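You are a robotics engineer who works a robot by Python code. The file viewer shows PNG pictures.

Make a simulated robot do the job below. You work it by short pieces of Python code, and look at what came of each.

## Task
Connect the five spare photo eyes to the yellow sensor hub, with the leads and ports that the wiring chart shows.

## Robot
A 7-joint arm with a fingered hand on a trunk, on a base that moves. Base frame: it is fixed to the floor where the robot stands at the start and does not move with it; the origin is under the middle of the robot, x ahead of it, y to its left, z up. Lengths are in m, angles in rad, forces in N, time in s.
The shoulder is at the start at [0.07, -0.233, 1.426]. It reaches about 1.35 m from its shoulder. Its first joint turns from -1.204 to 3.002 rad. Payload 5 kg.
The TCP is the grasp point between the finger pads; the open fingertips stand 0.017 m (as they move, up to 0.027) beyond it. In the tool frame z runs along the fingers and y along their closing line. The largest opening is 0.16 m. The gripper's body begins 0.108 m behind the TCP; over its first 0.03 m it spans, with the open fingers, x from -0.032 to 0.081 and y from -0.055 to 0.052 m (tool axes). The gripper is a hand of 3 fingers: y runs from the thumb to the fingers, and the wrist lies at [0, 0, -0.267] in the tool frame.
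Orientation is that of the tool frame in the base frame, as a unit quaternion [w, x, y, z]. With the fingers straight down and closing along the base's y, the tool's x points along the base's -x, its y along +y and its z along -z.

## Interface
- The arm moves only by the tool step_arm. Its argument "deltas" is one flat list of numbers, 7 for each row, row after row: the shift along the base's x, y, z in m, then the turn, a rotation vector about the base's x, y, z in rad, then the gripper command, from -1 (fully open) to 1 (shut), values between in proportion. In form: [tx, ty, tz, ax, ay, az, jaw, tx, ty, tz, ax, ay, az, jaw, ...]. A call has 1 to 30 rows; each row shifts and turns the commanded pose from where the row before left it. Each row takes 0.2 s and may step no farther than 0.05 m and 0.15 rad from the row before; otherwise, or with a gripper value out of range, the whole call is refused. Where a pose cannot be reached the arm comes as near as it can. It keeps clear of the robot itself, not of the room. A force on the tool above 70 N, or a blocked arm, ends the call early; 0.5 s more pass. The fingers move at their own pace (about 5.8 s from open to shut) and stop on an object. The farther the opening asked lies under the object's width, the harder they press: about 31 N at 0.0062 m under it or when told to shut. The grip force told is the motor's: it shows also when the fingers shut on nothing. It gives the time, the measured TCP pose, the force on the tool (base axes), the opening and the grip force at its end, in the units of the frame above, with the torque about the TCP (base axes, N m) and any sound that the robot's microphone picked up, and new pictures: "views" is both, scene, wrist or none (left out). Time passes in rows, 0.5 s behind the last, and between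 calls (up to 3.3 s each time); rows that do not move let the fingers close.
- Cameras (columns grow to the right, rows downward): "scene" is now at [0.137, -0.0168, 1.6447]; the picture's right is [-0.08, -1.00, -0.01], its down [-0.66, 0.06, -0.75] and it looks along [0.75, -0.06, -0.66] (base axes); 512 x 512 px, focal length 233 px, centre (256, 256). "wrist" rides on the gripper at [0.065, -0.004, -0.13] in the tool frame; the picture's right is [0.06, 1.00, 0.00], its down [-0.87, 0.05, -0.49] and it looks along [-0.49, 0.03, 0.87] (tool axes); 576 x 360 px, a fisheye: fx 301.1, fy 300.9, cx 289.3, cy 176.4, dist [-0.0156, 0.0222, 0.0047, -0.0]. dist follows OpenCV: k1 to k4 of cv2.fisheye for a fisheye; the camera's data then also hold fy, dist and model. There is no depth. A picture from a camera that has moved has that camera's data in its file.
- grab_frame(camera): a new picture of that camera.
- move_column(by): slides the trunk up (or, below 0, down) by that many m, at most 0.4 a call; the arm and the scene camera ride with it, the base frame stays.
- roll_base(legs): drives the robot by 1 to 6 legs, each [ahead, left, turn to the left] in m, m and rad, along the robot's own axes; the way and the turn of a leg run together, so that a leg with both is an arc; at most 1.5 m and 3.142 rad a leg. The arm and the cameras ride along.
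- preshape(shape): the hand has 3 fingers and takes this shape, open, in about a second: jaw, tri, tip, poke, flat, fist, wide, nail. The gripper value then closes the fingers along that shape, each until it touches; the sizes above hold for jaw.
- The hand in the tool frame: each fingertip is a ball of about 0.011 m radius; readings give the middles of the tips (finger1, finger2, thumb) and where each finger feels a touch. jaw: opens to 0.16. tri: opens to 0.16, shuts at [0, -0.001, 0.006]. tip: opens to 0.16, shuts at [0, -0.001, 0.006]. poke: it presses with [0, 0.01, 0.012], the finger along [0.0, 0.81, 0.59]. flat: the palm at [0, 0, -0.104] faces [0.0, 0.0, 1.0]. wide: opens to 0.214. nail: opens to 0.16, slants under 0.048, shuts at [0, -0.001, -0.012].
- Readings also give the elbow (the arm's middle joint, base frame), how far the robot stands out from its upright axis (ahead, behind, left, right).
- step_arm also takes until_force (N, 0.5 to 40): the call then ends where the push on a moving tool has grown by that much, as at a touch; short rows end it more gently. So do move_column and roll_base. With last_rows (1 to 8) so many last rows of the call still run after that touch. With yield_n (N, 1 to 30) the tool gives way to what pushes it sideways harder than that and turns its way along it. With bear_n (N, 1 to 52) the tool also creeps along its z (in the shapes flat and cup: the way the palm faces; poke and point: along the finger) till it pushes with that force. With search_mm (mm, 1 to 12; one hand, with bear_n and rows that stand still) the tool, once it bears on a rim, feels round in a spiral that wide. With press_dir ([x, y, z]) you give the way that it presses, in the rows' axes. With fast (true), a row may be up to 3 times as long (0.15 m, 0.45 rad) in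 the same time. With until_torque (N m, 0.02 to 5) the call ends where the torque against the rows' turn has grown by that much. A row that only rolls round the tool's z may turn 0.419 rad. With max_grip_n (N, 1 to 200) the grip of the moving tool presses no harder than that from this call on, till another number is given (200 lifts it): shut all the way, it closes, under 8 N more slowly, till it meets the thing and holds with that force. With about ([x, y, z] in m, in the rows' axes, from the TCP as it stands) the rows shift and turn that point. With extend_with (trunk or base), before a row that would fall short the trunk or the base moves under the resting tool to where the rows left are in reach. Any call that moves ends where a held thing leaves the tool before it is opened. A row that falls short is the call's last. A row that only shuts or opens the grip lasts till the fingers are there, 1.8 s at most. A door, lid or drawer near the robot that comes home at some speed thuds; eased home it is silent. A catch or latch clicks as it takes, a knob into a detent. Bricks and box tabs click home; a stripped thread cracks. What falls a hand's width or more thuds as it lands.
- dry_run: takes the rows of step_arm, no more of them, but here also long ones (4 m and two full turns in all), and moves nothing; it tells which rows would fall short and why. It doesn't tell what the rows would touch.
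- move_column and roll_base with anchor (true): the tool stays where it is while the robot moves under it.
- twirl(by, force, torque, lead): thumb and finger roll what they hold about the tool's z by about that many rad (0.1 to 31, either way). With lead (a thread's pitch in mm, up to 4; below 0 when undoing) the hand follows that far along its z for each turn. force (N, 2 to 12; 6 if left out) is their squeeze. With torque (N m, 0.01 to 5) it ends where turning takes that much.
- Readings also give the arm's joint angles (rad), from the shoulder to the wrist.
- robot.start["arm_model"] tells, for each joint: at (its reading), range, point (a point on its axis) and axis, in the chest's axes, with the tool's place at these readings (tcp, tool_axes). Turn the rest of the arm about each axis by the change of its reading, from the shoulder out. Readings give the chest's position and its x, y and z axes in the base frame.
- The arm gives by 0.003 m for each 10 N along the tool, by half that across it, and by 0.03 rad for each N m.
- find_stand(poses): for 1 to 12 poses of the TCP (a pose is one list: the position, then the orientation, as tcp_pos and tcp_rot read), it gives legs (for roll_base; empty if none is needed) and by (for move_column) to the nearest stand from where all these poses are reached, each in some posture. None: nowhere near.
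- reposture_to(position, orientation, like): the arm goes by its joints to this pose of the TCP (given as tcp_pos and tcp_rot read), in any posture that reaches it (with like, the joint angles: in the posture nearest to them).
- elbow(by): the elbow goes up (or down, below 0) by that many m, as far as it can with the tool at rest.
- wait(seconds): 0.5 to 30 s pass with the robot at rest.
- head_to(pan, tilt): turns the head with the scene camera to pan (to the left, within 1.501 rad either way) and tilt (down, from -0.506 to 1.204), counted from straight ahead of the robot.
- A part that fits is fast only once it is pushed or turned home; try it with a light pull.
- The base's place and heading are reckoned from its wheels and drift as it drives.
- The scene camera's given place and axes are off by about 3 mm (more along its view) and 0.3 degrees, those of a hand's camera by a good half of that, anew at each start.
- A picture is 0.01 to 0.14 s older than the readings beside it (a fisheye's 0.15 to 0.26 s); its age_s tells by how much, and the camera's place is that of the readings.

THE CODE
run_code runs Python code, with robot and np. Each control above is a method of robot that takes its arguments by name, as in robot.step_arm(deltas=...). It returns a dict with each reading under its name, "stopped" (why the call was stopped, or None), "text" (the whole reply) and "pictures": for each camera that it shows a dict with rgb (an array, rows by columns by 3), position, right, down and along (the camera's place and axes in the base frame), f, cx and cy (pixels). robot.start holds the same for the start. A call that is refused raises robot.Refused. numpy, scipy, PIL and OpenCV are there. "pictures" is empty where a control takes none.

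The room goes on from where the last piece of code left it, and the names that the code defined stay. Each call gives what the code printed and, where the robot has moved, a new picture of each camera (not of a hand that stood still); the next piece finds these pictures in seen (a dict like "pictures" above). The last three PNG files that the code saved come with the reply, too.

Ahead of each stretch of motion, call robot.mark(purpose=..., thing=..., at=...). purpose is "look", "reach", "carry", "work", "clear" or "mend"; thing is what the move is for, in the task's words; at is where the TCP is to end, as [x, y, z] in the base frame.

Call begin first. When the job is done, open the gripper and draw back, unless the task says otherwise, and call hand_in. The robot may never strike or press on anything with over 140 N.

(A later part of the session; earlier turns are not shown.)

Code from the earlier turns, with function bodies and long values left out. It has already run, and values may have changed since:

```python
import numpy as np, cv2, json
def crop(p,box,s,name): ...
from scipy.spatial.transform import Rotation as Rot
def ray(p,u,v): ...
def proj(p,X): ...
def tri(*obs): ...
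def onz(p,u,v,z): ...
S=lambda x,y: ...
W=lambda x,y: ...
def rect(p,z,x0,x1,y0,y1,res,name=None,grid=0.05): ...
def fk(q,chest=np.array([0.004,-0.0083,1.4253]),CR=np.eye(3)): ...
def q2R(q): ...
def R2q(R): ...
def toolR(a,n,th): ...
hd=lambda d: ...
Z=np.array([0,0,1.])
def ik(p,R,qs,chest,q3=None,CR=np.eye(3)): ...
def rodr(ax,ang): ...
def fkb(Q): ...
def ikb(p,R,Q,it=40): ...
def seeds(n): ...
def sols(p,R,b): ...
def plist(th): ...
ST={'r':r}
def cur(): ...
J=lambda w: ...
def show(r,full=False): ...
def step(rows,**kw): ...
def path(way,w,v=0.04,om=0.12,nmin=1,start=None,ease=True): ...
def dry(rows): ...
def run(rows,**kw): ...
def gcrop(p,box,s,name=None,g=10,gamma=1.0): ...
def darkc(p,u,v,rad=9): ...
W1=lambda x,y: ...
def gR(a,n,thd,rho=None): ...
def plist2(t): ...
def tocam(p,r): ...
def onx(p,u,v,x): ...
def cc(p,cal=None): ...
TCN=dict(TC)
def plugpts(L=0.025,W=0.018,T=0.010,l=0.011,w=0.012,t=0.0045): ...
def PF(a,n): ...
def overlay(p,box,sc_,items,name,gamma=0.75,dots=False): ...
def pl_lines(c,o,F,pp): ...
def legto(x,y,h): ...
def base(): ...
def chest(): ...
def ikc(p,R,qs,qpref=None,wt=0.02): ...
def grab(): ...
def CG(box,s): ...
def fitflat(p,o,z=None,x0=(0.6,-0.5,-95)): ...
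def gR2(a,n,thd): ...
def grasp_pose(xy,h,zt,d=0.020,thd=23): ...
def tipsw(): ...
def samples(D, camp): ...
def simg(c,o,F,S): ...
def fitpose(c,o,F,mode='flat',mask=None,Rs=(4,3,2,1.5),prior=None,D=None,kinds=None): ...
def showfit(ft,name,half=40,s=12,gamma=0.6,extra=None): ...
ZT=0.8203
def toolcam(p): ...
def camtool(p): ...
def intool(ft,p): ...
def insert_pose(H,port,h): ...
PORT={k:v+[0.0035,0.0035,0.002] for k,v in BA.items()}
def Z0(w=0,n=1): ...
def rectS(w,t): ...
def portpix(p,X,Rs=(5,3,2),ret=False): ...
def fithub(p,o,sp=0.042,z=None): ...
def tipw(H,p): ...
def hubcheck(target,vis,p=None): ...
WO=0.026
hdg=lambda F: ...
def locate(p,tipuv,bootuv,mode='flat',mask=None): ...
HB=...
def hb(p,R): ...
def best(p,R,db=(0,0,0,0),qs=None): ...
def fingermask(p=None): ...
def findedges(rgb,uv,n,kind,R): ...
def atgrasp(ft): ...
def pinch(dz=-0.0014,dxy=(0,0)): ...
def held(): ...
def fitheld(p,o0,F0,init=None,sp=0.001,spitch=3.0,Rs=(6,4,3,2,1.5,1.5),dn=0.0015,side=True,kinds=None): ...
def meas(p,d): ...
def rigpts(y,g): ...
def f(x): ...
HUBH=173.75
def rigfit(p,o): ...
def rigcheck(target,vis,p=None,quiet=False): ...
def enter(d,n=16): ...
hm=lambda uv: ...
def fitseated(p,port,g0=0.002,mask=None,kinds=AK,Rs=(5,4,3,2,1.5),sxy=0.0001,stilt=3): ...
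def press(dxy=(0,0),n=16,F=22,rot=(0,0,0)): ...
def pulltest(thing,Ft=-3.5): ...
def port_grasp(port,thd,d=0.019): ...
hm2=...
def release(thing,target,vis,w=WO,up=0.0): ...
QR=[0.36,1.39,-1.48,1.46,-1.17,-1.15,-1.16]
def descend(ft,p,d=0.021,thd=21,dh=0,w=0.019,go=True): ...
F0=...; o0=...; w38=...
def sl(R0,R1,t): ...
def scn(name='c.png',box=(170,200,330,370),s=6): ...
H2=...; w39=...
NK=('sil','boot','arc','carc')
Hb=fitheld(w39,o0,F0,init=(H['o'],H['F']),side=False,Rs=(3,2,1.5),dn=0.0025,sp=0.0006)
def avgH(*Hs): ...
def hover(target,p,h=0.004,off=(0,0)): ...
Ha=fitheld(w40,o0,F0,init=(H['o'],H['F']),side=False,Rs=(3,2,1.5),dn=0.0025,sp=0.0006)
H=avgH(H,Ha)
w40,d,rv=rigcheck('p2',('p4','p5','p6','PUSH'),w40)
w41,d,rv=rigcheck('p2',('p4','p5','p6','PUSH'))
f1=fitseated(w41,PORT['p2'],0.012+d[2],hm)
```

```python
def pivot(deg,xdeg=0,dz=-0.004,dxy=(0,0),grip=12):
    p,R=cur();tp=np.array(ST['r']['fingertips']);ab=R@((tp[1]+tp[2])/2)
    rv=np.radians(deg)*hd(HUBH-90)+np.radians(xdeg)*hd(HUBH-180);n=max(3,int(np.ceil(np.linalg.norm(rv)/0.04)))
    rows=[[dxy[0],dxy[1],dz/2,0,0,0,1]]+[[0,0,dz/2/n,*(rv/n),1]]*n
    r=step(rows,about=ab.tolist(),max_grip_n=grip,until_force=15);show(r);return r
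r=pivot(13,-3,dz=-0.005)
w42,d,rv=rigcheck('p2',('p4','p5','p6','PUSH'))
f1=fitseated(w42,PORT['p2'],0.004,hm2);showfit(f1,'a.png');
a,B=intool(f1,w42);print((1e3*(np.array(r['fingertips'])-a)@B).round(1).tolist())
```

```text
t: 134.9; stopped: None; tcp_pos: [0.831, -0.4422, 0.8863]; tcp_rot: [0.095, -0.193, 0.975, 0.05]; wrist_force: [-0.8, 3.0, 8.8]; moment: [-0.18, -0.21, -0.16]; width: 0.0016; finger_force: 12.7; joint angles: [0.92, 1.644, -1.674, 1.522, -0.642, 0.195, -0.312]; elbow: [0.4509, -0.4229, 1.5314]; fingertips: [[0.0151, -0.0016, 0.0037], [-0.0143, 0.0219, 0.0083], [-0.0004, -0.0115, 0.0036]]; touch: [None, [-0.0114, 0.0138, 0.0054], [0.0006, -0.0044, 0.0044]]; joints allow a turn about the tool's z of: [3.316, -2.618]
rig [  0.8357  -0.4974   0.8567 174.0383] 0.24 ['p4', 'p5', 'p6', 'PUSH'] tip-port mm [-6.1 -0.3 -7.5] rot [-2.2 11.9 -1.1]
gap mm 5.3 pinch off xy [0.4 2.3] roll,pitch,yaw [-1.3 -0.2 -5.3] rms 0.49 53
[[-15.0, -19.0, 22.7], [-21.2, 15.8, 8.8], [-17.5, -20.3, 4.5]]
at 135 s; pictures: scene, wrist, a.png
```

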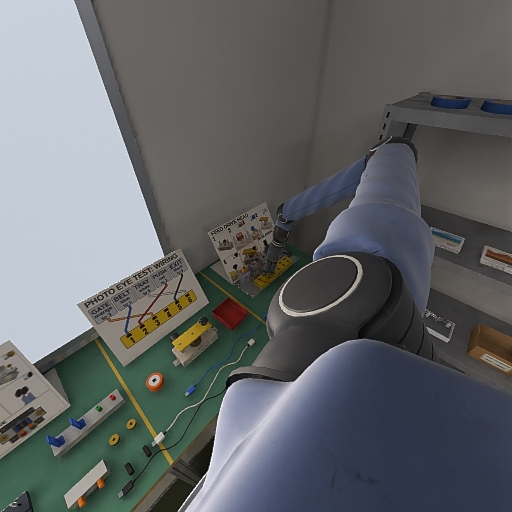

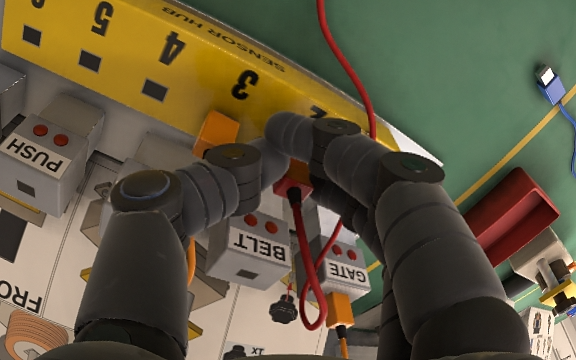

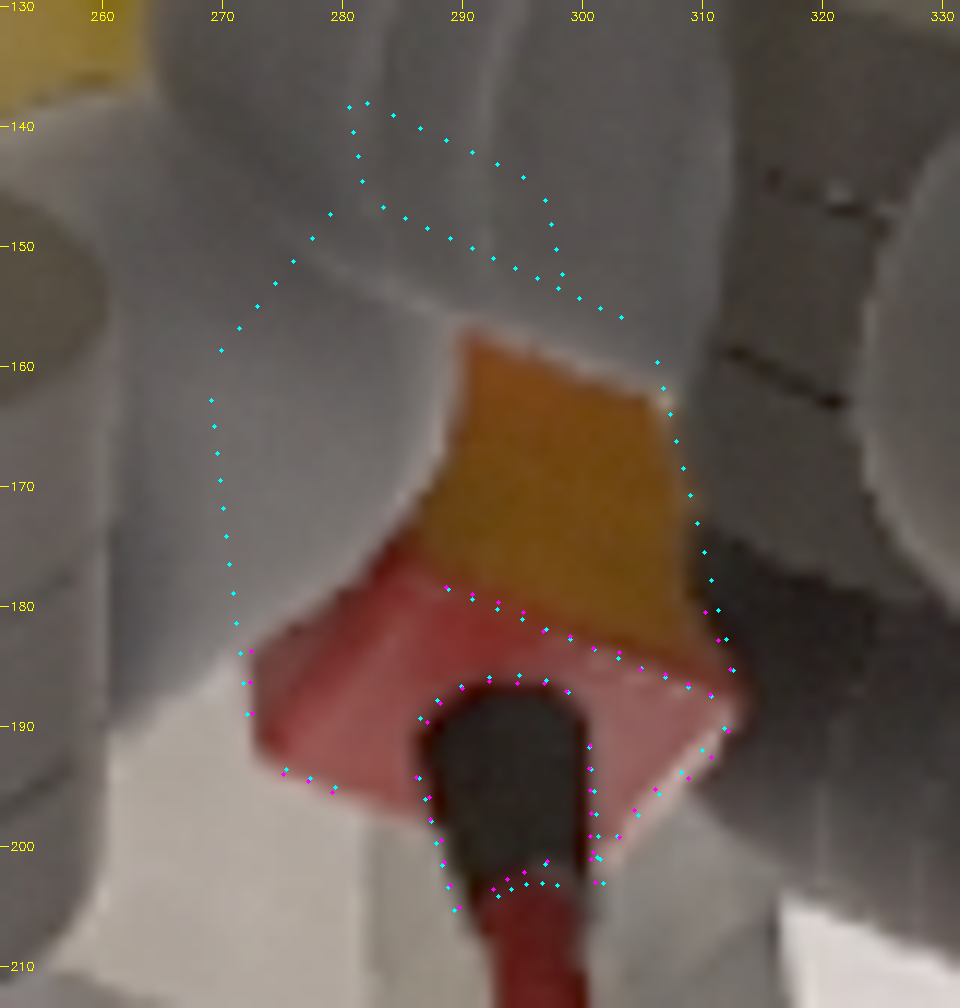

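```python
c=cc(TCN);t,R=camtool(w42);Fh=np.c_[hd(HUBH-180),hd(HUBH-90),Z]
tip=np.array(r['fingertips'][2]);dip=onx(c,232,156,0.012)*[0,1,1];mcp=onx(c,146,192,0.014)*[0,1,1]
for n,X in(('tip',tip),('dip',dip),('mcp',mcp),('f1',r['fingertips'][0]),('f2',r['fingertips'][1])): print(n,np.round(X,4),(1e3*(t+R@X-PORT['p3'])@Fh).round(1))
gcrop(w42,(150,90,330,300),5,'a.png',gamma=0.6);
```

```text
tip [-0.0004 -0.0115  0.0036] [-5.1 24.  24.6]
dip [ 0.     -0.0233 -0.0188] [-3.  10.1 45.7]
mcp [ 0.     -0.0471 -0.0533] [  3.3 -15.9  77.9]
f1 [ 0.0151 -0.0016  0.0037] [-23.2  25.5  22. ]
f2 [-0.0143  0.0219  0.0083] [-8.5 60.4 25. ]
at 135 s; pictures: a.png
```

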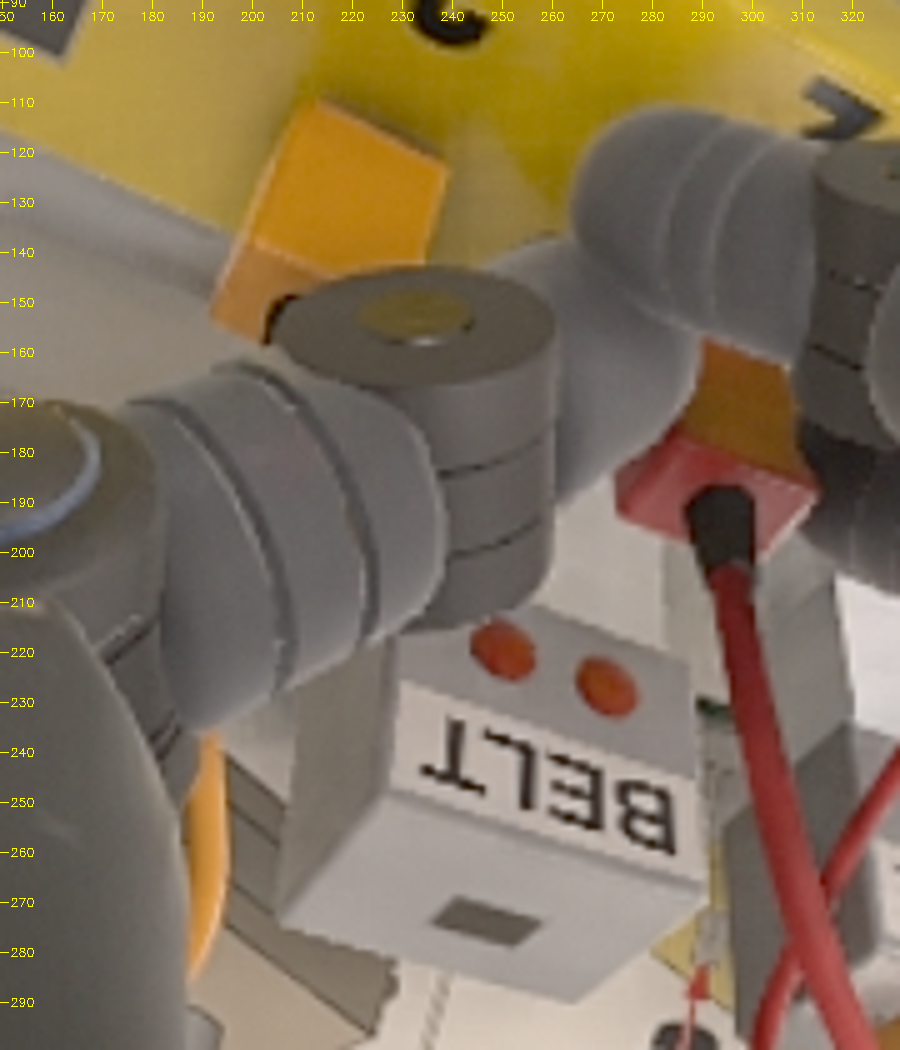

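```python
tp=np.array(r['fingertips']);mid=(tp[1]+tp[2])/2
def clear_nb(Rn,midw,nb,tp=tp,dip=dip,mcp=mcp):
    mid=(tp[1]+tp[2])/2;W=lambda X:(midw+Rn@(X-mid)-PORT[nb])@Fh
    pts=np.array([W(a+(b-a)*s) for a,b in((tp[2],dip),(dip,mcp)) for s in np.linspace(0,1,12)])
    boot=np.hypot(np.maximum(np.hypot(pts[:,0],pts[:,1])-0.0035,0),np.maximum(pts[:,2]-0.036,0)).min()-0.012
    box=np.linalg.norm(np.maximum(abs(pts-[0,0,0.013])-[0.0065,0.009,0.013],0),axis=1).min()-0.012
    return np.round(1e3*np.array([boot,box]),1),'dip',(1e3*W(dip)).round(0),'z f1,f2,th',np.round([1e3*W(x)[2] for x in tp],1)
midw=PORT['p2']+Fh@[-0.0055,-0.001,0.0195]
for phi in (6,10,14,18):
    for psi in (0,5,10):
        Rn=Rot.from_rotvec(-np.radians(phi)*Fh[:,0]-np.radians(psi)*Fh[:,1]).as_matrix()@R
        print(phi,psi,*clear_nb(Rn,midw,'p3'))
print((t+R@mid-PORT['p2'])@Fh)
```

```text
6 0 [-1.4 -1.8] dip [-2. 11. 44.] z f1,f2,th [18.4 17.8 21.2]
6 5 [-0.9 -1.7] dip [-4. 11. 44.] z f1,f2,th [17.  17.6 21.4]
6 10 [-0.3 -1.6] dip [-6. 11. 44.] z f1,f2,th [15.6 17.5 21.5]
10 0 [ 0.7 -0.5] dip [-2. 13. 46.] z f1,f2,th [19.6 16.5 22.5]
10 5 [ 1.2 -0.4] dip [-4. 13. 46.] z f1,f2,th [18.2 16.4 22.6]
10 10 [ 1.7 -0.3] dip [-6. 13. 46.] z f1,f2,th [16.8 16.2 22.8]
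14 0 [2.8 0.8] dip [-2. 15. 48.] z f1,f2,th [20.8 15.3 23.7]
14 5 [3.2 0.8] dip [-4. 15. 48.] z f1,f2,th [19.4 15.1 23.9]
14 10 [3.6 0.9] dip [-6. 15. 48.] z f1,f2,th [18. 15. 24.]
18 0 [4.7 1.9] dip [-2. 17. 49.] z f1,f2,th [22.  14.1 24.9]
18 5 [5.  1.9] dip [-4. 17. 49.] z f1,f2,th [20.6 13.9 25.1]
18 10 [5.4 2. ] dip [-6. 17. 50.] z f1,f2,th [19.2 13.8 25.2]
[-0.0066  0.0002  0.0248]
at 135 s; pictures: none, as the robot has not moved
```

```python
p,R=cur();ab=R@mid;rv=-np.radians(12)*Fh[:,0]-np.radians(3)*Fh[:,1]
rows=[[0,-0.001,0.002,0,0,0,1]]+[[0,-0.0002,0,*(rv/6),1]]*6
r=step(rows,about=ab.tolist(),max_grip_n=4);show(r)
w43,d,rv=rigcheck('p2',('p4','p5','p6','PUSH','BELT'))
f1=fitseated(w43,PORT['p2'],0.005,hm2);showfit(f1,'a.png');
a,B=intool(f1,w43);print((1e3*(np.array(r['fingertips'])-a)@B).round(1).tolist())
```

```text
t: 136.7; stopped: None; tcp_pos: [0.8307, -0.443, 0.8867]; tcp_rot: [0.086, -0.206, 0.973, -0.052]; wrist_force: [-0.1, 2.8, 2.8]; moment: [0.14, -0.01, -0.04]; width: 0.0003; finger_force: 3.9; joint angles: [0.909, 1.658, -1.658, 1.644, -0.642, -0.094, -0.29]; elbow: [0.448, -0.4232, 1.5351]; fingertips: [[0.0152, -0.0011, 0.0038], [-0.0152, 0.0191, 0.0064], [0.0001, -0.0117, 0.0055]]; touch: [None, [-0.0115, 0.0133, 0.0084], [0.0015, -0.0046, 0.0045]]; joints allow a turn about the tool's z of: [3.316, -2.618]
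rig [  0.8356  -0.4984   0.8573 174.0957] 0.63 ['p4', 'p5', 'p6', 'PUSH', 'BELT'] tip-port mm [-4.9 -7.8 -7.3] rot [-14.1  10.5  -2.1]
gap mm 5.2 pinch off xy [ 0.4 -0. ] roll,pitch,yaw [-0.1 -0.8 -0.3] rms 0.54 54
[[-18.1, -17.4, 23.0], [-17.6, 15.3, 6.5], [-20.3, -19.0, 4.7]]
at 137 s; pictures: scene, wrist, a.png
```

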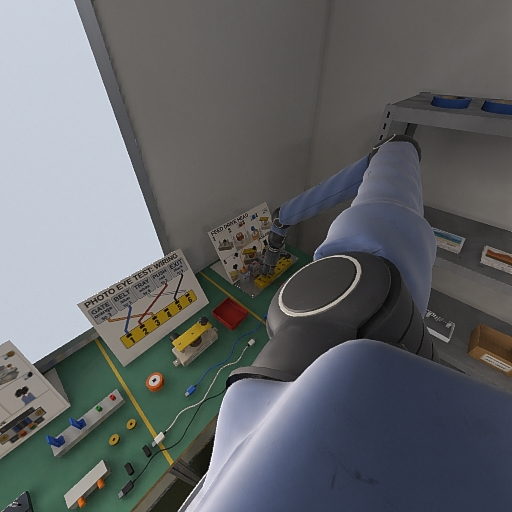

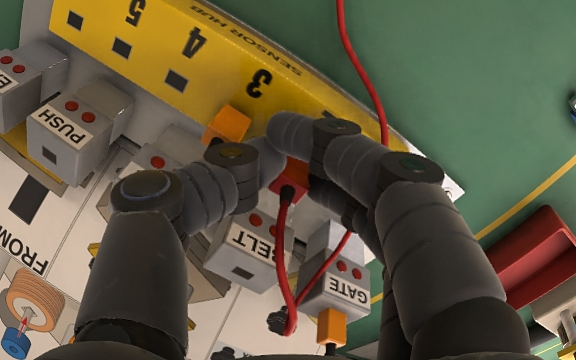

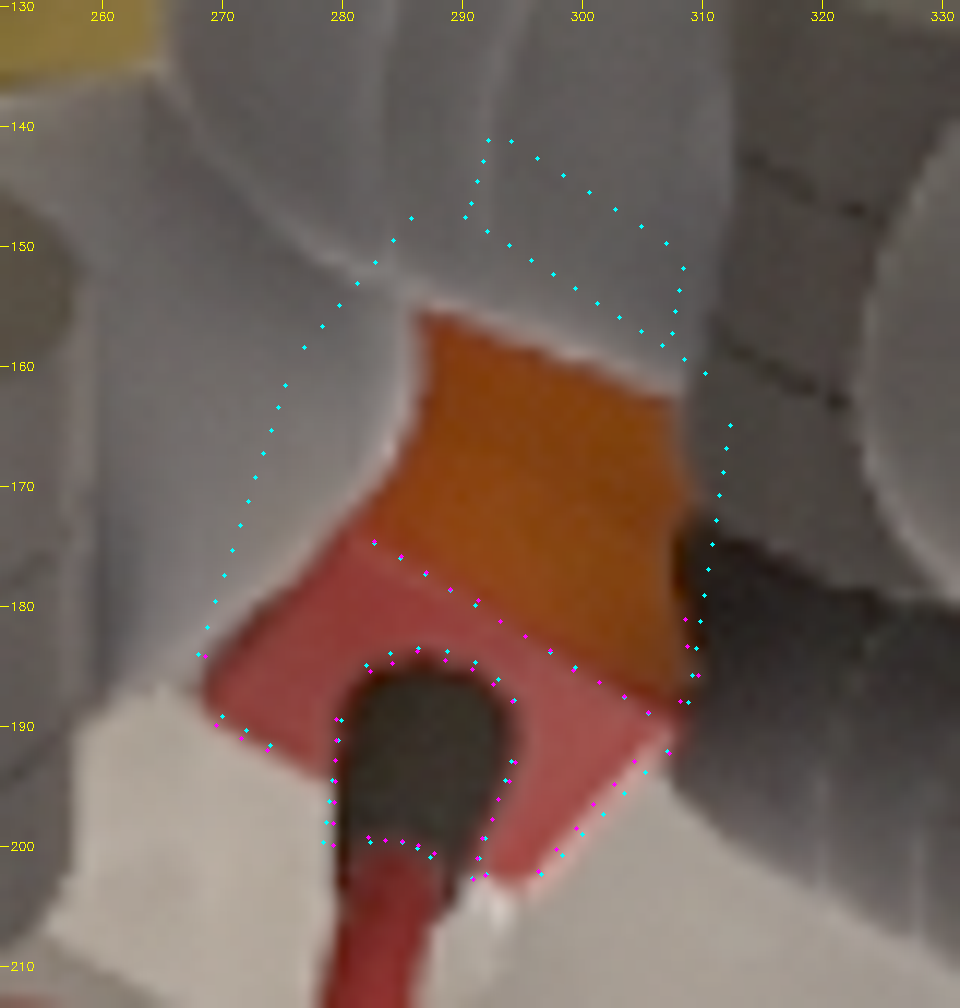

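```python
r=step(Z0(0,2),max_grip_n=200);print(r['finger_force'])
r=press((0,0.0007),12,22)
w44,d,rv=rigcheck('p2',('p4','p5','p6','PUSH','BELT'))
f1=fitseated(w44,PORT['p2'],0.0,hm2);showfit(f1,'a.png');
a,B=intool(f1,w44);print((1e3*(np.array(r['fingertips'])-a)@B).round(1).tolist())
```

```text
30.4
t: 140.4; stopped: None; tcp_pos: [0.8319, -0.4417, 0.8782]; tcp_rot: [0.089, -0.206, 0.973, -0.052]; wrist_force: [-0.6, 2.8, 19.5]; moment: [0.16, -0.14, 0.07]; width: 0.002; finger_force: 31.4; joint angles: [0.894, 1.642, -1.665, 1.628, -0.616, -0.093, -0.29]; elbow: [0.4543, -0.4219, 1.53]; fingertips: [[0.0153, -0.0035, 0.0031], [-0.0152, 0.0191, 0.0064], [0.0, -0.0098, 0.0032]]; touch: [None, [-0.0122, 0.0138, 0.007], [0.0014, -0.0038, 0.0027]]; joints allow a turn about the tool's z of: [3.316, -2.618]; heard: snap
rig [  0.836   -0.4973   0.8557 173.8047] 0.16 ['p4', 'p5', 'p6', 'PUSH', 'BELT'] tip-port mm [ -5.1  -6.9 -15.8] rot [-13.9  10.2  -1.7]
gap mm -1.8 pinch off xy [0.2 1.8] roll,pitch,yaw [-1.2  0.3 -5.8] rms 0.41 53
[[-16.1, -20.6, 21.6], [-17.8, 14.4, 6.8], [-19.3, -18.3, 5.5]]
at 140 s; pictures: scene, wrist, a.png
```

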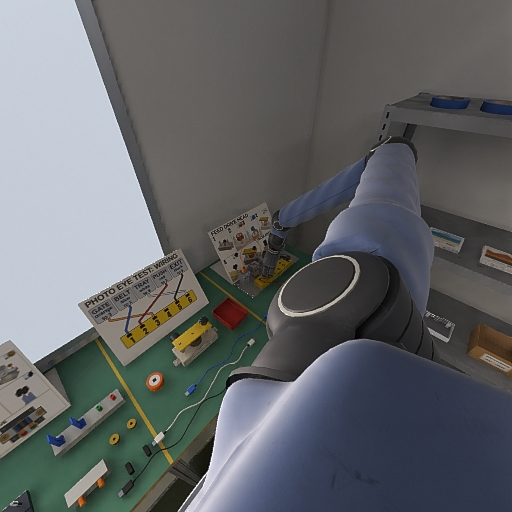

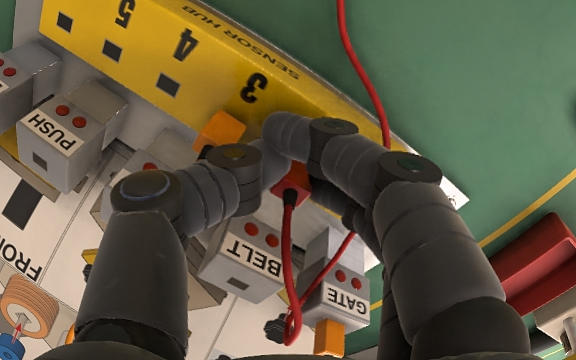

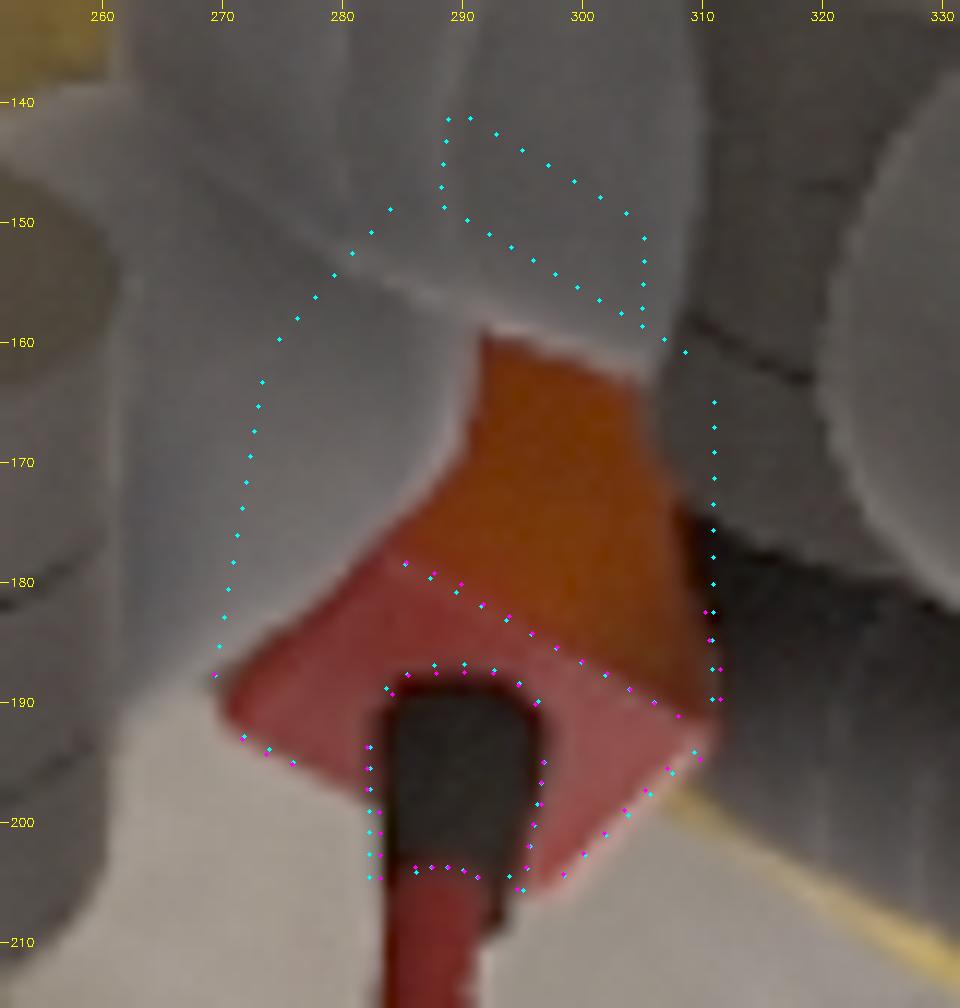

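```python
def pulltest(thing,Ft=-3.5,dxy=(0,0)):
    robot.mark(purpose='work',thing=thing,at=(cur()[0]+[0,0,0.002]).tolist())
    r=ST['r'];z0=r['tcp_pos'][2];dz=(r['wrist_force'][2]-Ft)*0.00036+0.002;n=int(np.ceil(dz/0.003))
    r=step([[dxy[0]/n,dxy[1]/n,dz/n,0,0,0,1]]*n);print(r['wrist_force'],round(r['tcp_pos'][2]-z0,4),r.get('heard'))
    for i in range(4):
        if r['wrist_force'][2]<Ft+0.7: break
        r=step([[0,0,float(np.clip((r['wrist_force'][2]-Ft)*0.00045,0.0012,0.003)),0,0,0,1]]);print(r['wrist_force'],round(r['tcp_pos'][2]-z0,4),r.get('heard'))
    return r['wrist_force'][2]<Ft+0.7 and r['tcp_pos'][2]-z0<0.0045
ok=pulltest('red lead, light pull at hub port 2',dxy=(0,-0.0007));print(ok)
if ok:
    robot.mark(purpose='clear',thing='red lead, plug in hub port 2',at=(cur()[0]+[-0.045,0.004,0.03]).tolist())
    r=step([[0,0,0,0,0,0,J(0.017)]]);show(r);w45=grab()
    p,R=cur();r=run(np.r_[path([(p+[-0.012,0.002,0.007],R),(p+[-0.045,0.004,0.03],R)],0.017,v=0.012),Z0(0.017)]);show(r)
    w46,d,rv=rigcheck('p2',('p4','p5','p6','PUSH','BELT'))
    for n in('p2','p3','GATE'): f1=fitseated(w46,PORT[n],0,stilt=1,mask=fingermask())
    gcrop(w46,(160,110,380,360),4,'a.png',gamma=0.7)
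```

```text
[2.0, 4.5, -1.8] 0.0004 None
[2.6, 4.2, -5.5] 0.0008 None
True
t: 144.2; stopped: None; tcp_pos: [0.8325, -0.4392, 0.8802]; tcp_rot: [0.085, -0.206, 0.974, -0.05]; wrist_force: [-1.1, 7.2, 4.4]; moment: [-0.12, 0.0, -0.02]; width: 0.0179; finger_force: 0.0; joint angles: [0.895, 1.646, -1.655, 1.637, -0.634, -0.094, -0.286]; elbow: [0.4516, -0.4245, 1.5329]; mean force: [-0.85, 3.53, 1.06]; fingertips: [[0.0147, 0.0183, 0.0059], [-0.0146, 0.0188, 0.0063], [-0.0001, -0.0194, 0.0038]]; touch: [[0.0213, 0.0163, 0.0181], [-0.0106, 0.0109, 0.0057], [0.0064, -0.0346, -0.0021]]; joints allow a turn about the tool's z of: [3.316, -2.618]
t: 145.8; stopped: None; tcp_pos: [0.7867, -0.439, 0.9114]; tcp_rot: [0.086, -0.207, 0.973, -0.055]; wrist_force: [-0.4, 0.4, 0.2]; moment: [-0.01, -0.01, -0.01]; width: 0.0177; finger_force: 0.1; joint angles: [0.874, 1.744, -1.648, 1.749, -0.618, -0.115, -0.286]; elbow: [0.4103, -0.4261, 1.5657]; fingertips: [[0.0154, 0.0186, 0.0067], [-0.0146, 0.0188, 0.0063], [0.0002, -0.0215, 0.0049]]; joints allow a turn about the tool's z of: [3.316, -2.618]
rig [  0.8359  -0.4964   0.8551 173.7755] 0.16 ['p4', 'p5', 'p6', 'PUSH', 'BELT'] tip-port mm [-49.7  -4.   18.1] rot [-14.2  10.3  -1.8]
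gap mm 0.1 pinch off xy [ 0.2 -0.1] roll,pitch,yaw [ 1.  -0.2 -0.4] rms 0.44 74
gap mm 4.1 pinch off xy [0.1 0.6] roll,pitch,yaw [-0.5 -0.  -1.4] rms 0.59 13
gap mm -0.3 pinch off xy [-0.2  0.4] roll,pitch,yaw [ 0.5  0.5 -0.7] rms 0.43 87
at 146 s; pictures: scene, wrist, a.png
```

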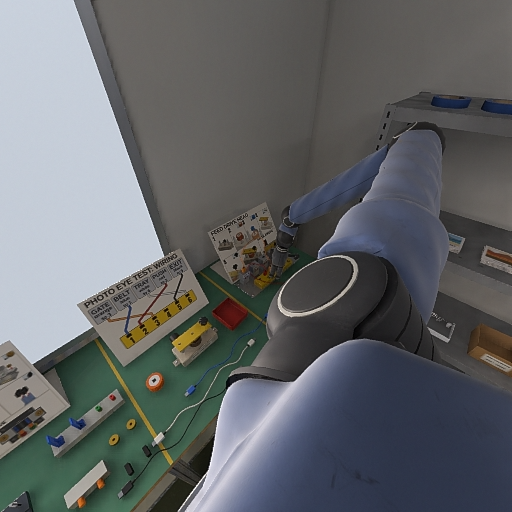

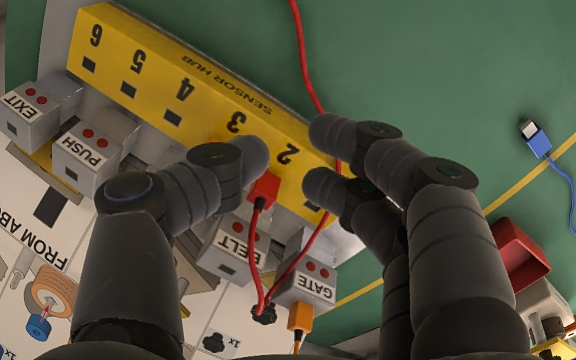

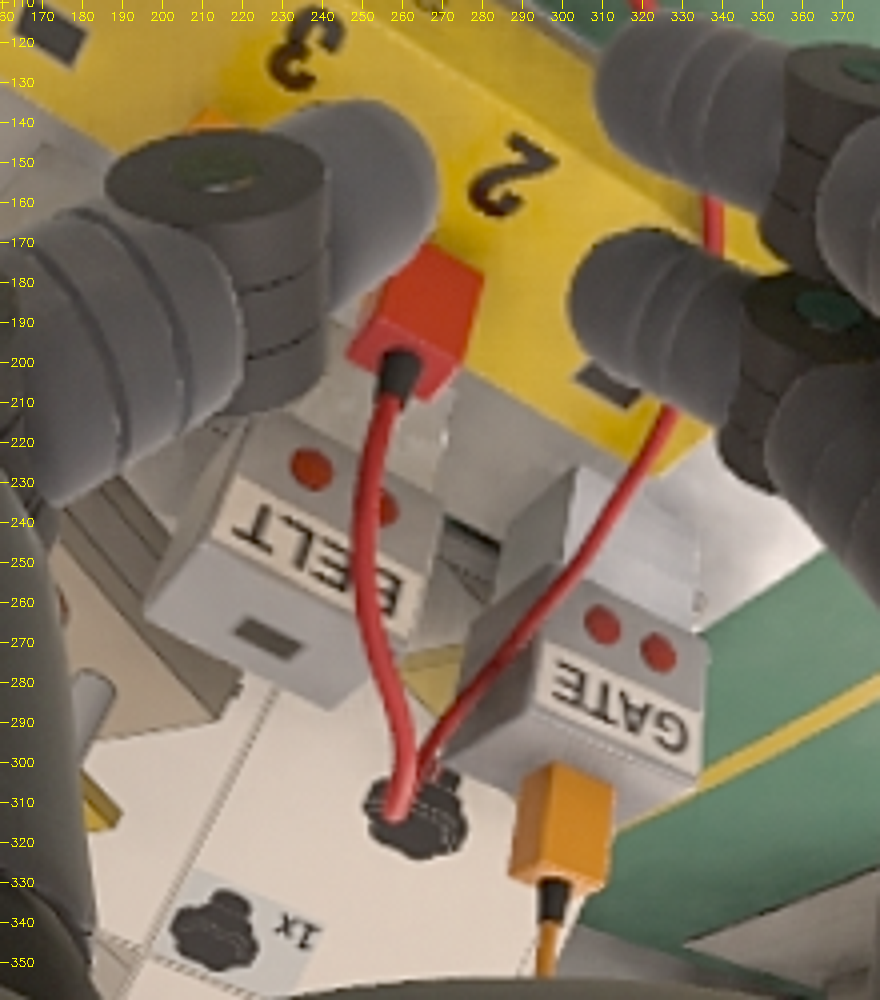

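```python
c=cc(w46);print([onz(c,u,v,ZT+0.002) for u,v in((320,110),(304,65),(299,30),(293,1))])
s4=scn('a.png')
print([onz(s4,u,v,ZT+0.002) for u,v in((270,282),(283,283))])
for h_ in (-110,-130,-150):
  for thd in (21,50):
    pq,Rq=grasp_pose([0.66,-0.50],h_,ZT,thd=thd)
    print(h_,thd,[(db,best(pq,Rq,db,QR)[1:3]) for db in [(0,0,0,0),(0,0.15,0,0),(0,0.25,0,0),(0,0.1,0.4,0),(0,0.2,0.4,0)]])
```

```text
[array([ 0.7892, -0.4226,  0.8223]), array([ 0.7646, -0.4499,  0.8223]), array([ 0.7439, -0.465 ,  0.8223]), array([ 0.7278, -0.478 ,  0.8223])]
[array([ 0.7989, -0.437 ,  0.8223]), array([ 0.7391, -0.471 ,  0.8223])]
-110 21 [((0, 0, 0, 0), (0.029, 0.0)), ((0, 0.15, 0, 0), (0.0, 0.08)), ((0, 0.25, 0, 0), (0.0, 0.5)), ((0, 0.1, 0.4, 0), (0.0, 0.26)), ((0, 0.2, 0.4, 0), (0.0, 0.43))]
-110 50 [((0, 0, 0, 0), (0.0, 0.23)), ((0, 0.15, 0, 0), (0.0, 0.45)), ((0, 0.25, 0, 0), (0.0, 0.56)), ((0, 0.1, 0.4, 0), (0.0, 0.91)), ((0, 0.2, 0.4, 0), (0.0, 0.9))]
-130 21 [((0, 0, 0, 0), (0.017, 0.0)), ((0, 0.15, 0, 0), (0.0, 0.04)), ((0, 0.25, 0, 0), (0.0, 0.45)), ((0, 0.1, 0.4, 0), (0.0, 0.2)), ((0, 0.2, 0.4, 0), (0.0, 0.3))]
-130 50 [((0, 0, 0, 0), (0.0, 0.14)), ((0, 0.15, 0, 0), (0.0, 0.26)), ((0, 0.25, 0, 0), (0.0, 0.34)), ((0, 0.1, 0.4, 0), (0.0, 0.77)), ((0, 0.2, 0.4, 0), (0.0, 0.86))]
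-150 21 [((0, 0, 0, 0), (0.076, 0.0)), ((0, 0.15, 0, 0), (0.074, 0.0)), ((0, 0.25, 0, 0), (0.034, 0.07)), ((0, 0.1, 0.4, 0), (0.0, 0.16)), ((0, 0.2, 0.4, 0), (0.054, 0.0))]
-150 50 [((0, 0, 0, 0), (0.0, 0.11)), ((0, 0.15, 0, 0), (0.0, 0.18)), ((0, 0.25, 0, 0), (0.001, 0.09)), ((0, 0.1, 0.4, 0), (0.0, 0.63)), ((0, 0.2, 0.4, 0), (0.0, 0.63))]
at 146 s; pictures: a.png
```

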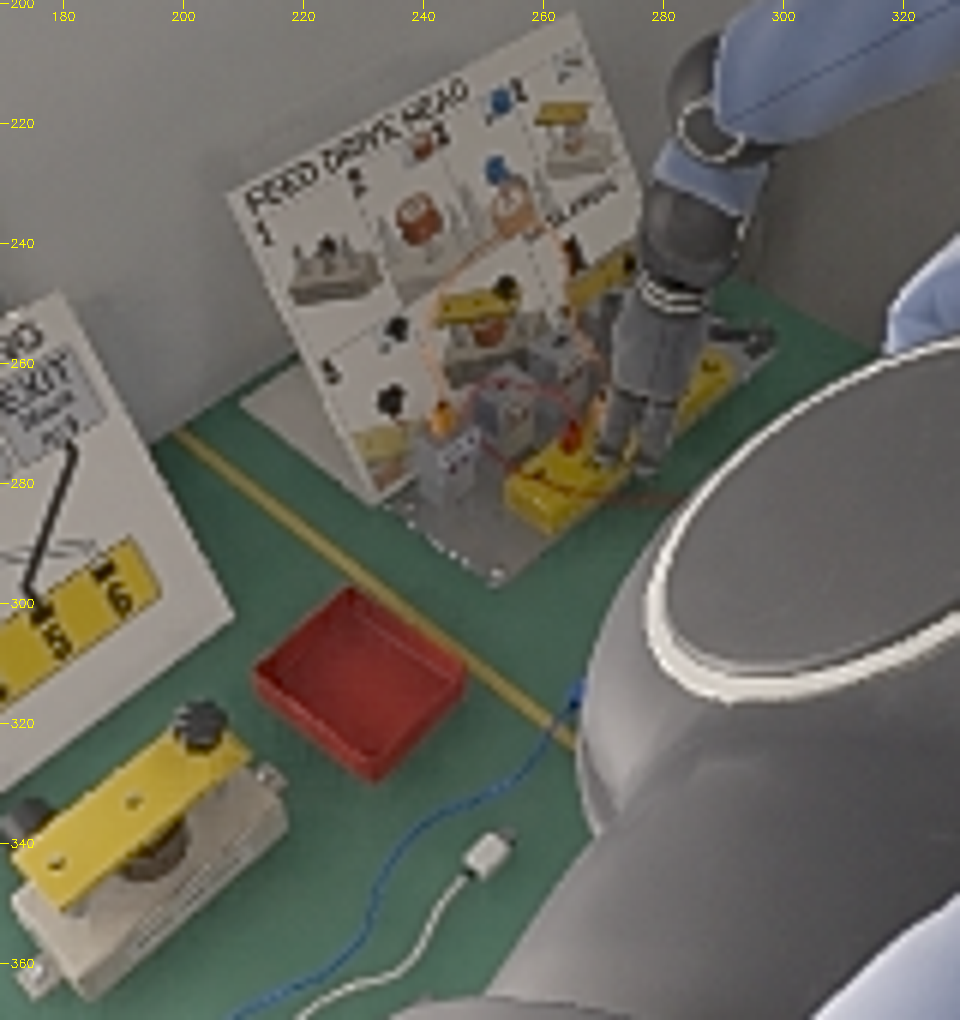

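```python
pg,Rg=grasp_pose([0.682,-0.52],-130,ZT,thd=58)
pre=pg+[0,0,0.08]
rows=path([(pre,Rg)],WO,v=0.03)
t=dry(rows);print(len(rows),t)
if 'every row' in t:
    robot.mark(purpose='reach',thing='red lead, second plug',at=pg.tolist())
    r=run(np.r_[rows,Z0(WO)]);show(r);w47=grab();gcrop(w47,(0,0,576,360),2,'b.png',g=50)
```

```text
10 every row is in reach
fingertips at the last pose, as now bent (base frame): [[0.671, -0.518, 0.926], [0.678, -0.492, 0.912], [0.711, -0.519, 0.911]]
t: 148.5; stopped: None; tcp_pos: [0.6929, -0.5102, 0.9197]; tcp_rot: [-0.276, -0.554, 0.783, -0.056]; wrist_force: [0.4, -0.4, 0.6]; moment: [0.01, 0.0, 0.0]; width: 0.0269; finger_force: 0.1; joint angles: [0.822, 1.545, -1.491, 1.567, -1.377, -0.354, -0.972]; elbow: [0.4994, -0.4127, 1.4996]; fingertips: [[0.0146, 0.0231, 0.0063], [-0.0155, 0.0242, 0.0064], [0.0004, -0.025, 0.0054]]; joints allow a turn about the tool's z of: [3.84, -1.92]
at 148 s; pictures: scene, wrist, b.png
```

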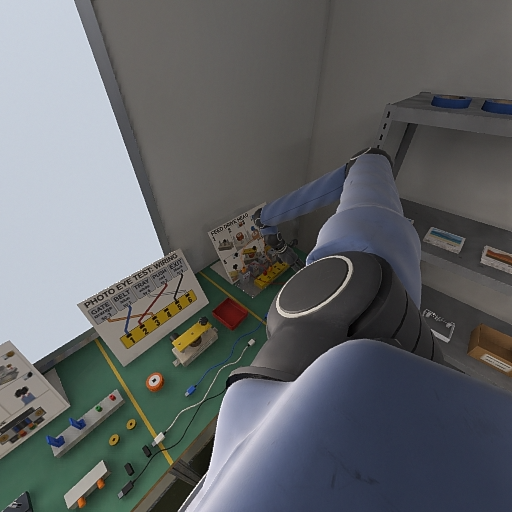

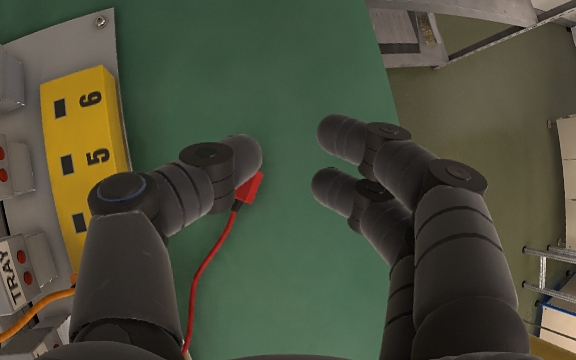

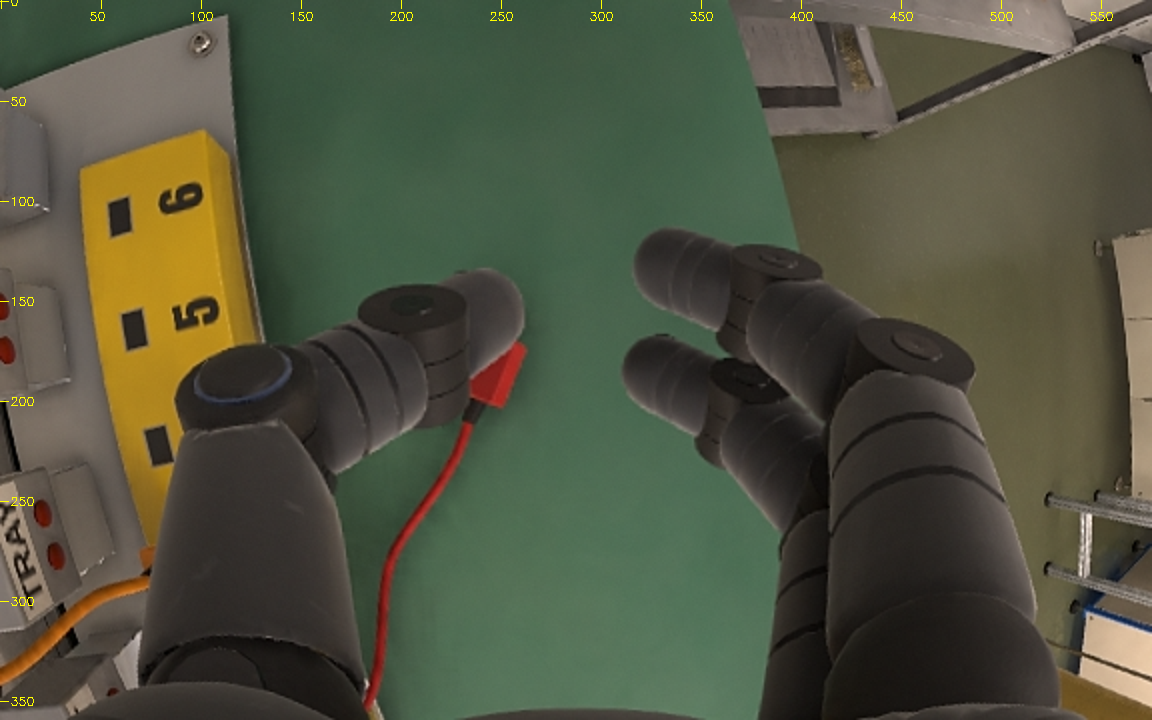

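```python
ft=locate(w47,(258,156),(233.5,210),mask=fingermask());showfit(ft,'a.png')
def rigclear(p,R):
    c0=(PORT['p3']+PORT['p4'])/2;o={}
    for n,(c,rad) in HB.items():
        X=(p+R@c-c0)@Fh
        hub=np.linalg.norm(np.maximum(abs(X-[-0.012,0,-0.018])-[0.027,0.128,0.018],0))-rad
        pl=np.linalg.norm(np.maximum(abs(X-[0.028,0,-0.034])-[0.075,0.2,0.002],0))-rad
        ey=np.linalg.norm(np.maximum(abs(X-[0.069,0,0.0])-[0.021,0.172,0.044],0))-rad
        pg_=min(np.linalg.norm(np.maximum(abs(X-[0,(3.5-i)*0.042,0.018])-[0.007,0.009,0.018],0))-rad for i in USED)
        o[n]=int(1e3*min(hub,pl,ey,pg_))
    return o
USED=[2,3]
for thd in (22,27,35,45):
  for dh in (0,8):
    pq,Rq=grasp_pose(ft['o'][:2],hdg(ft['F'])+dh,ZT,thd=thd);pq[2]+=0.002
    print(thd,dh,rigclear(pq,Rq),[best(pq,Rq,db,QR)[1:3] for db in [(0,0,0,0),(0,0.15,0,0),(0,0.25,0,0),(0,0.1,0.4,0),(0,0.17,0.4,0)]])
```

```text
len 0.046 [ 0.6973 -0.5136  0.8265] -132.7 0.45 | free z [ 0.6977 -0.514   0.8296] -132.4 0.43
22 0 {'tDIP': 24, 'tMCP': -15, 'tCMC': -5, 'f2DIP': 80, 'f2PIP': 74, 'f2MCP': 39, 'palmA': -5, 'palmB': 55, 'wrist': -6} [(0.003, 0.0), (0.0, 0.03), (0.0, 0.36), (0.0, 0.19), (0.0, 0.25)]
22 8 {'tDIP': 27, 'tMCP': -9, 'tCMC': -4, 'f2DIP': 88, 'f2PIP': 87, 'f2MCP': 54, 'palmA': -5, 'palmB': 73, 'wrist': 17} [(0.0, 0.0), (0.0, 0.06), (0.0, 0.48), (0.0, 0.22), (0.0, 0.29)]
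27 0 {'tDIP': 26, 'tMCP': -14, 'tCMC': -1, 'f2DIP': 82, 'f2PIP': 77, 'f2MCP': 46, 'palmA': -5, 'palmB': 61, 'wrist': 15} [(0.0, 0.01), (0.0, 0.07), (0.0, 0.4), (0.0, 0.24), (0.0, 0.31)]
27 8 {'tDIP': 28, 'tMCP': -8, 'tCMC': 4, 'f2DIP': 89, 'f2PIP': 89, 'f2MCP': 60, 'palmA': -5, 'palmB': 78, 'wrist': 32} [(0.0, 0.01), (0.0, 0.1), (0.0, 0.46), (0.0, 0.27), (0.0, 0.35)]
35 0 {'tDIP': 28, 'tMCP': -10, 'tCMC': 3, 'f2DIP': 84, 'f2PIP': 82, 'f2MCP': 58, 'palmA': 8, 'palmB': 72, 'wrist': 49} [(0.0, 0.05), (0.0, 0.12), (0.0, 0.47), (0.0, 0.34), (0.0, 0.41)]
35 8 {'tDIP': 31, 'tMCP': -5, 'tCMC': 12, 'f2DIP': 91, 'f2PIP': 93, 'f2MCP': 71, 'palmA': 8, 'palmB': 87, 'wrist': 61} [(0.0, 0.05), (0.0, 0.16), (0.0, 0.43), (0.0, 0.4), (0.0, 0.48)]
45 0 {'tDIP': 31, 'tMCP': 0, 'tCMC': 15, 'f2DIP': 87, 'f2PIP': 89, 'f2MCP': 75, 'palmA': 14, 'palmB': 88, 'wrist': 89} [(0.0, 0.1), (0.0, 0.2), (0.0, 0.28), (0.0, 0.55), (0.0, 0.6)]
45 8 {'tDIP': 34, 'tMCP': 3, 'tCMC': 24, 'f2DIP': 94, 'f2PIP': 99, 'f2MCP': 85, 'palmA': 24, 'palmB': 101, 'wrist': 99} [(0.0, 0.11), (0.0, 0.24), (0.0, 0.34), (0.0, 0.63), (0.0, 0.7)]
at 148 s; pictures: a.png
```

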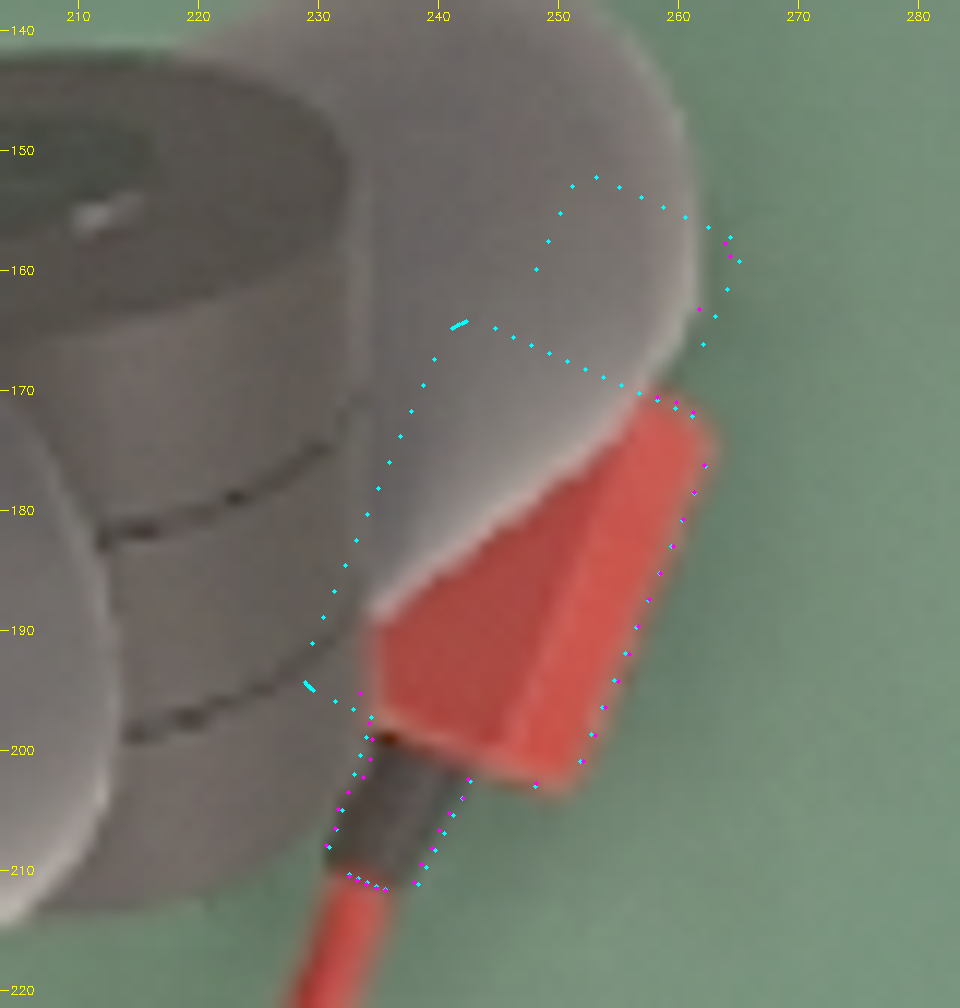

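```python
pq,Rq=grasp_pose(ft['o'][:2],hdg(ft['F'])+12,ZT,thd=45)
pre=pq+[0.004,-0.003,0.045]
rows=path([(pre,Rq)],WO,v=0.015,om=0.07)
t=dry(rows);print(len(rows),t)
if 'every row' in t:
    r=run(np.r_[rows,Z0(WO)]);show(r);w48=grab();gcrop(w48,(225,130,335,240),10,'a.png',gamma=0.7)
```

```text
4 every row is in reach
fingertips at the last pose, as now bent (base frame): [[0.69, -0.51, 0.898], [0.69, -0.487, 0.878], [0.735, -0.511, 0.875]]
t: 149.9; stopped: None; tcp_pos: [0.7145, -0.5023, 0.8861]; tcp_rot: [-0.371, -0.59, 0.708, -0.115]; wrist_force: [0.0, -0.6, 0.9]; moment: [-0.02, 0.03, -0.01]; width: 0.0269; finger_force: 0.1; joint angles: [1.038, 1.375, -1.817, 1.51, -1.475, -0.541, -0.897]; elbow: [0.5759, -0.3849, 1.4517]; fingertips: [[0.0146, 0.0231, 0.0063], [-0.0155, 0.0242, 0.0064], [0.0004, -0.025, 0.0054]]; joints allow a turn about the tool's z of: [3.84, -2.094]
at 150 s; pictures: scene, wrist, a.png
```

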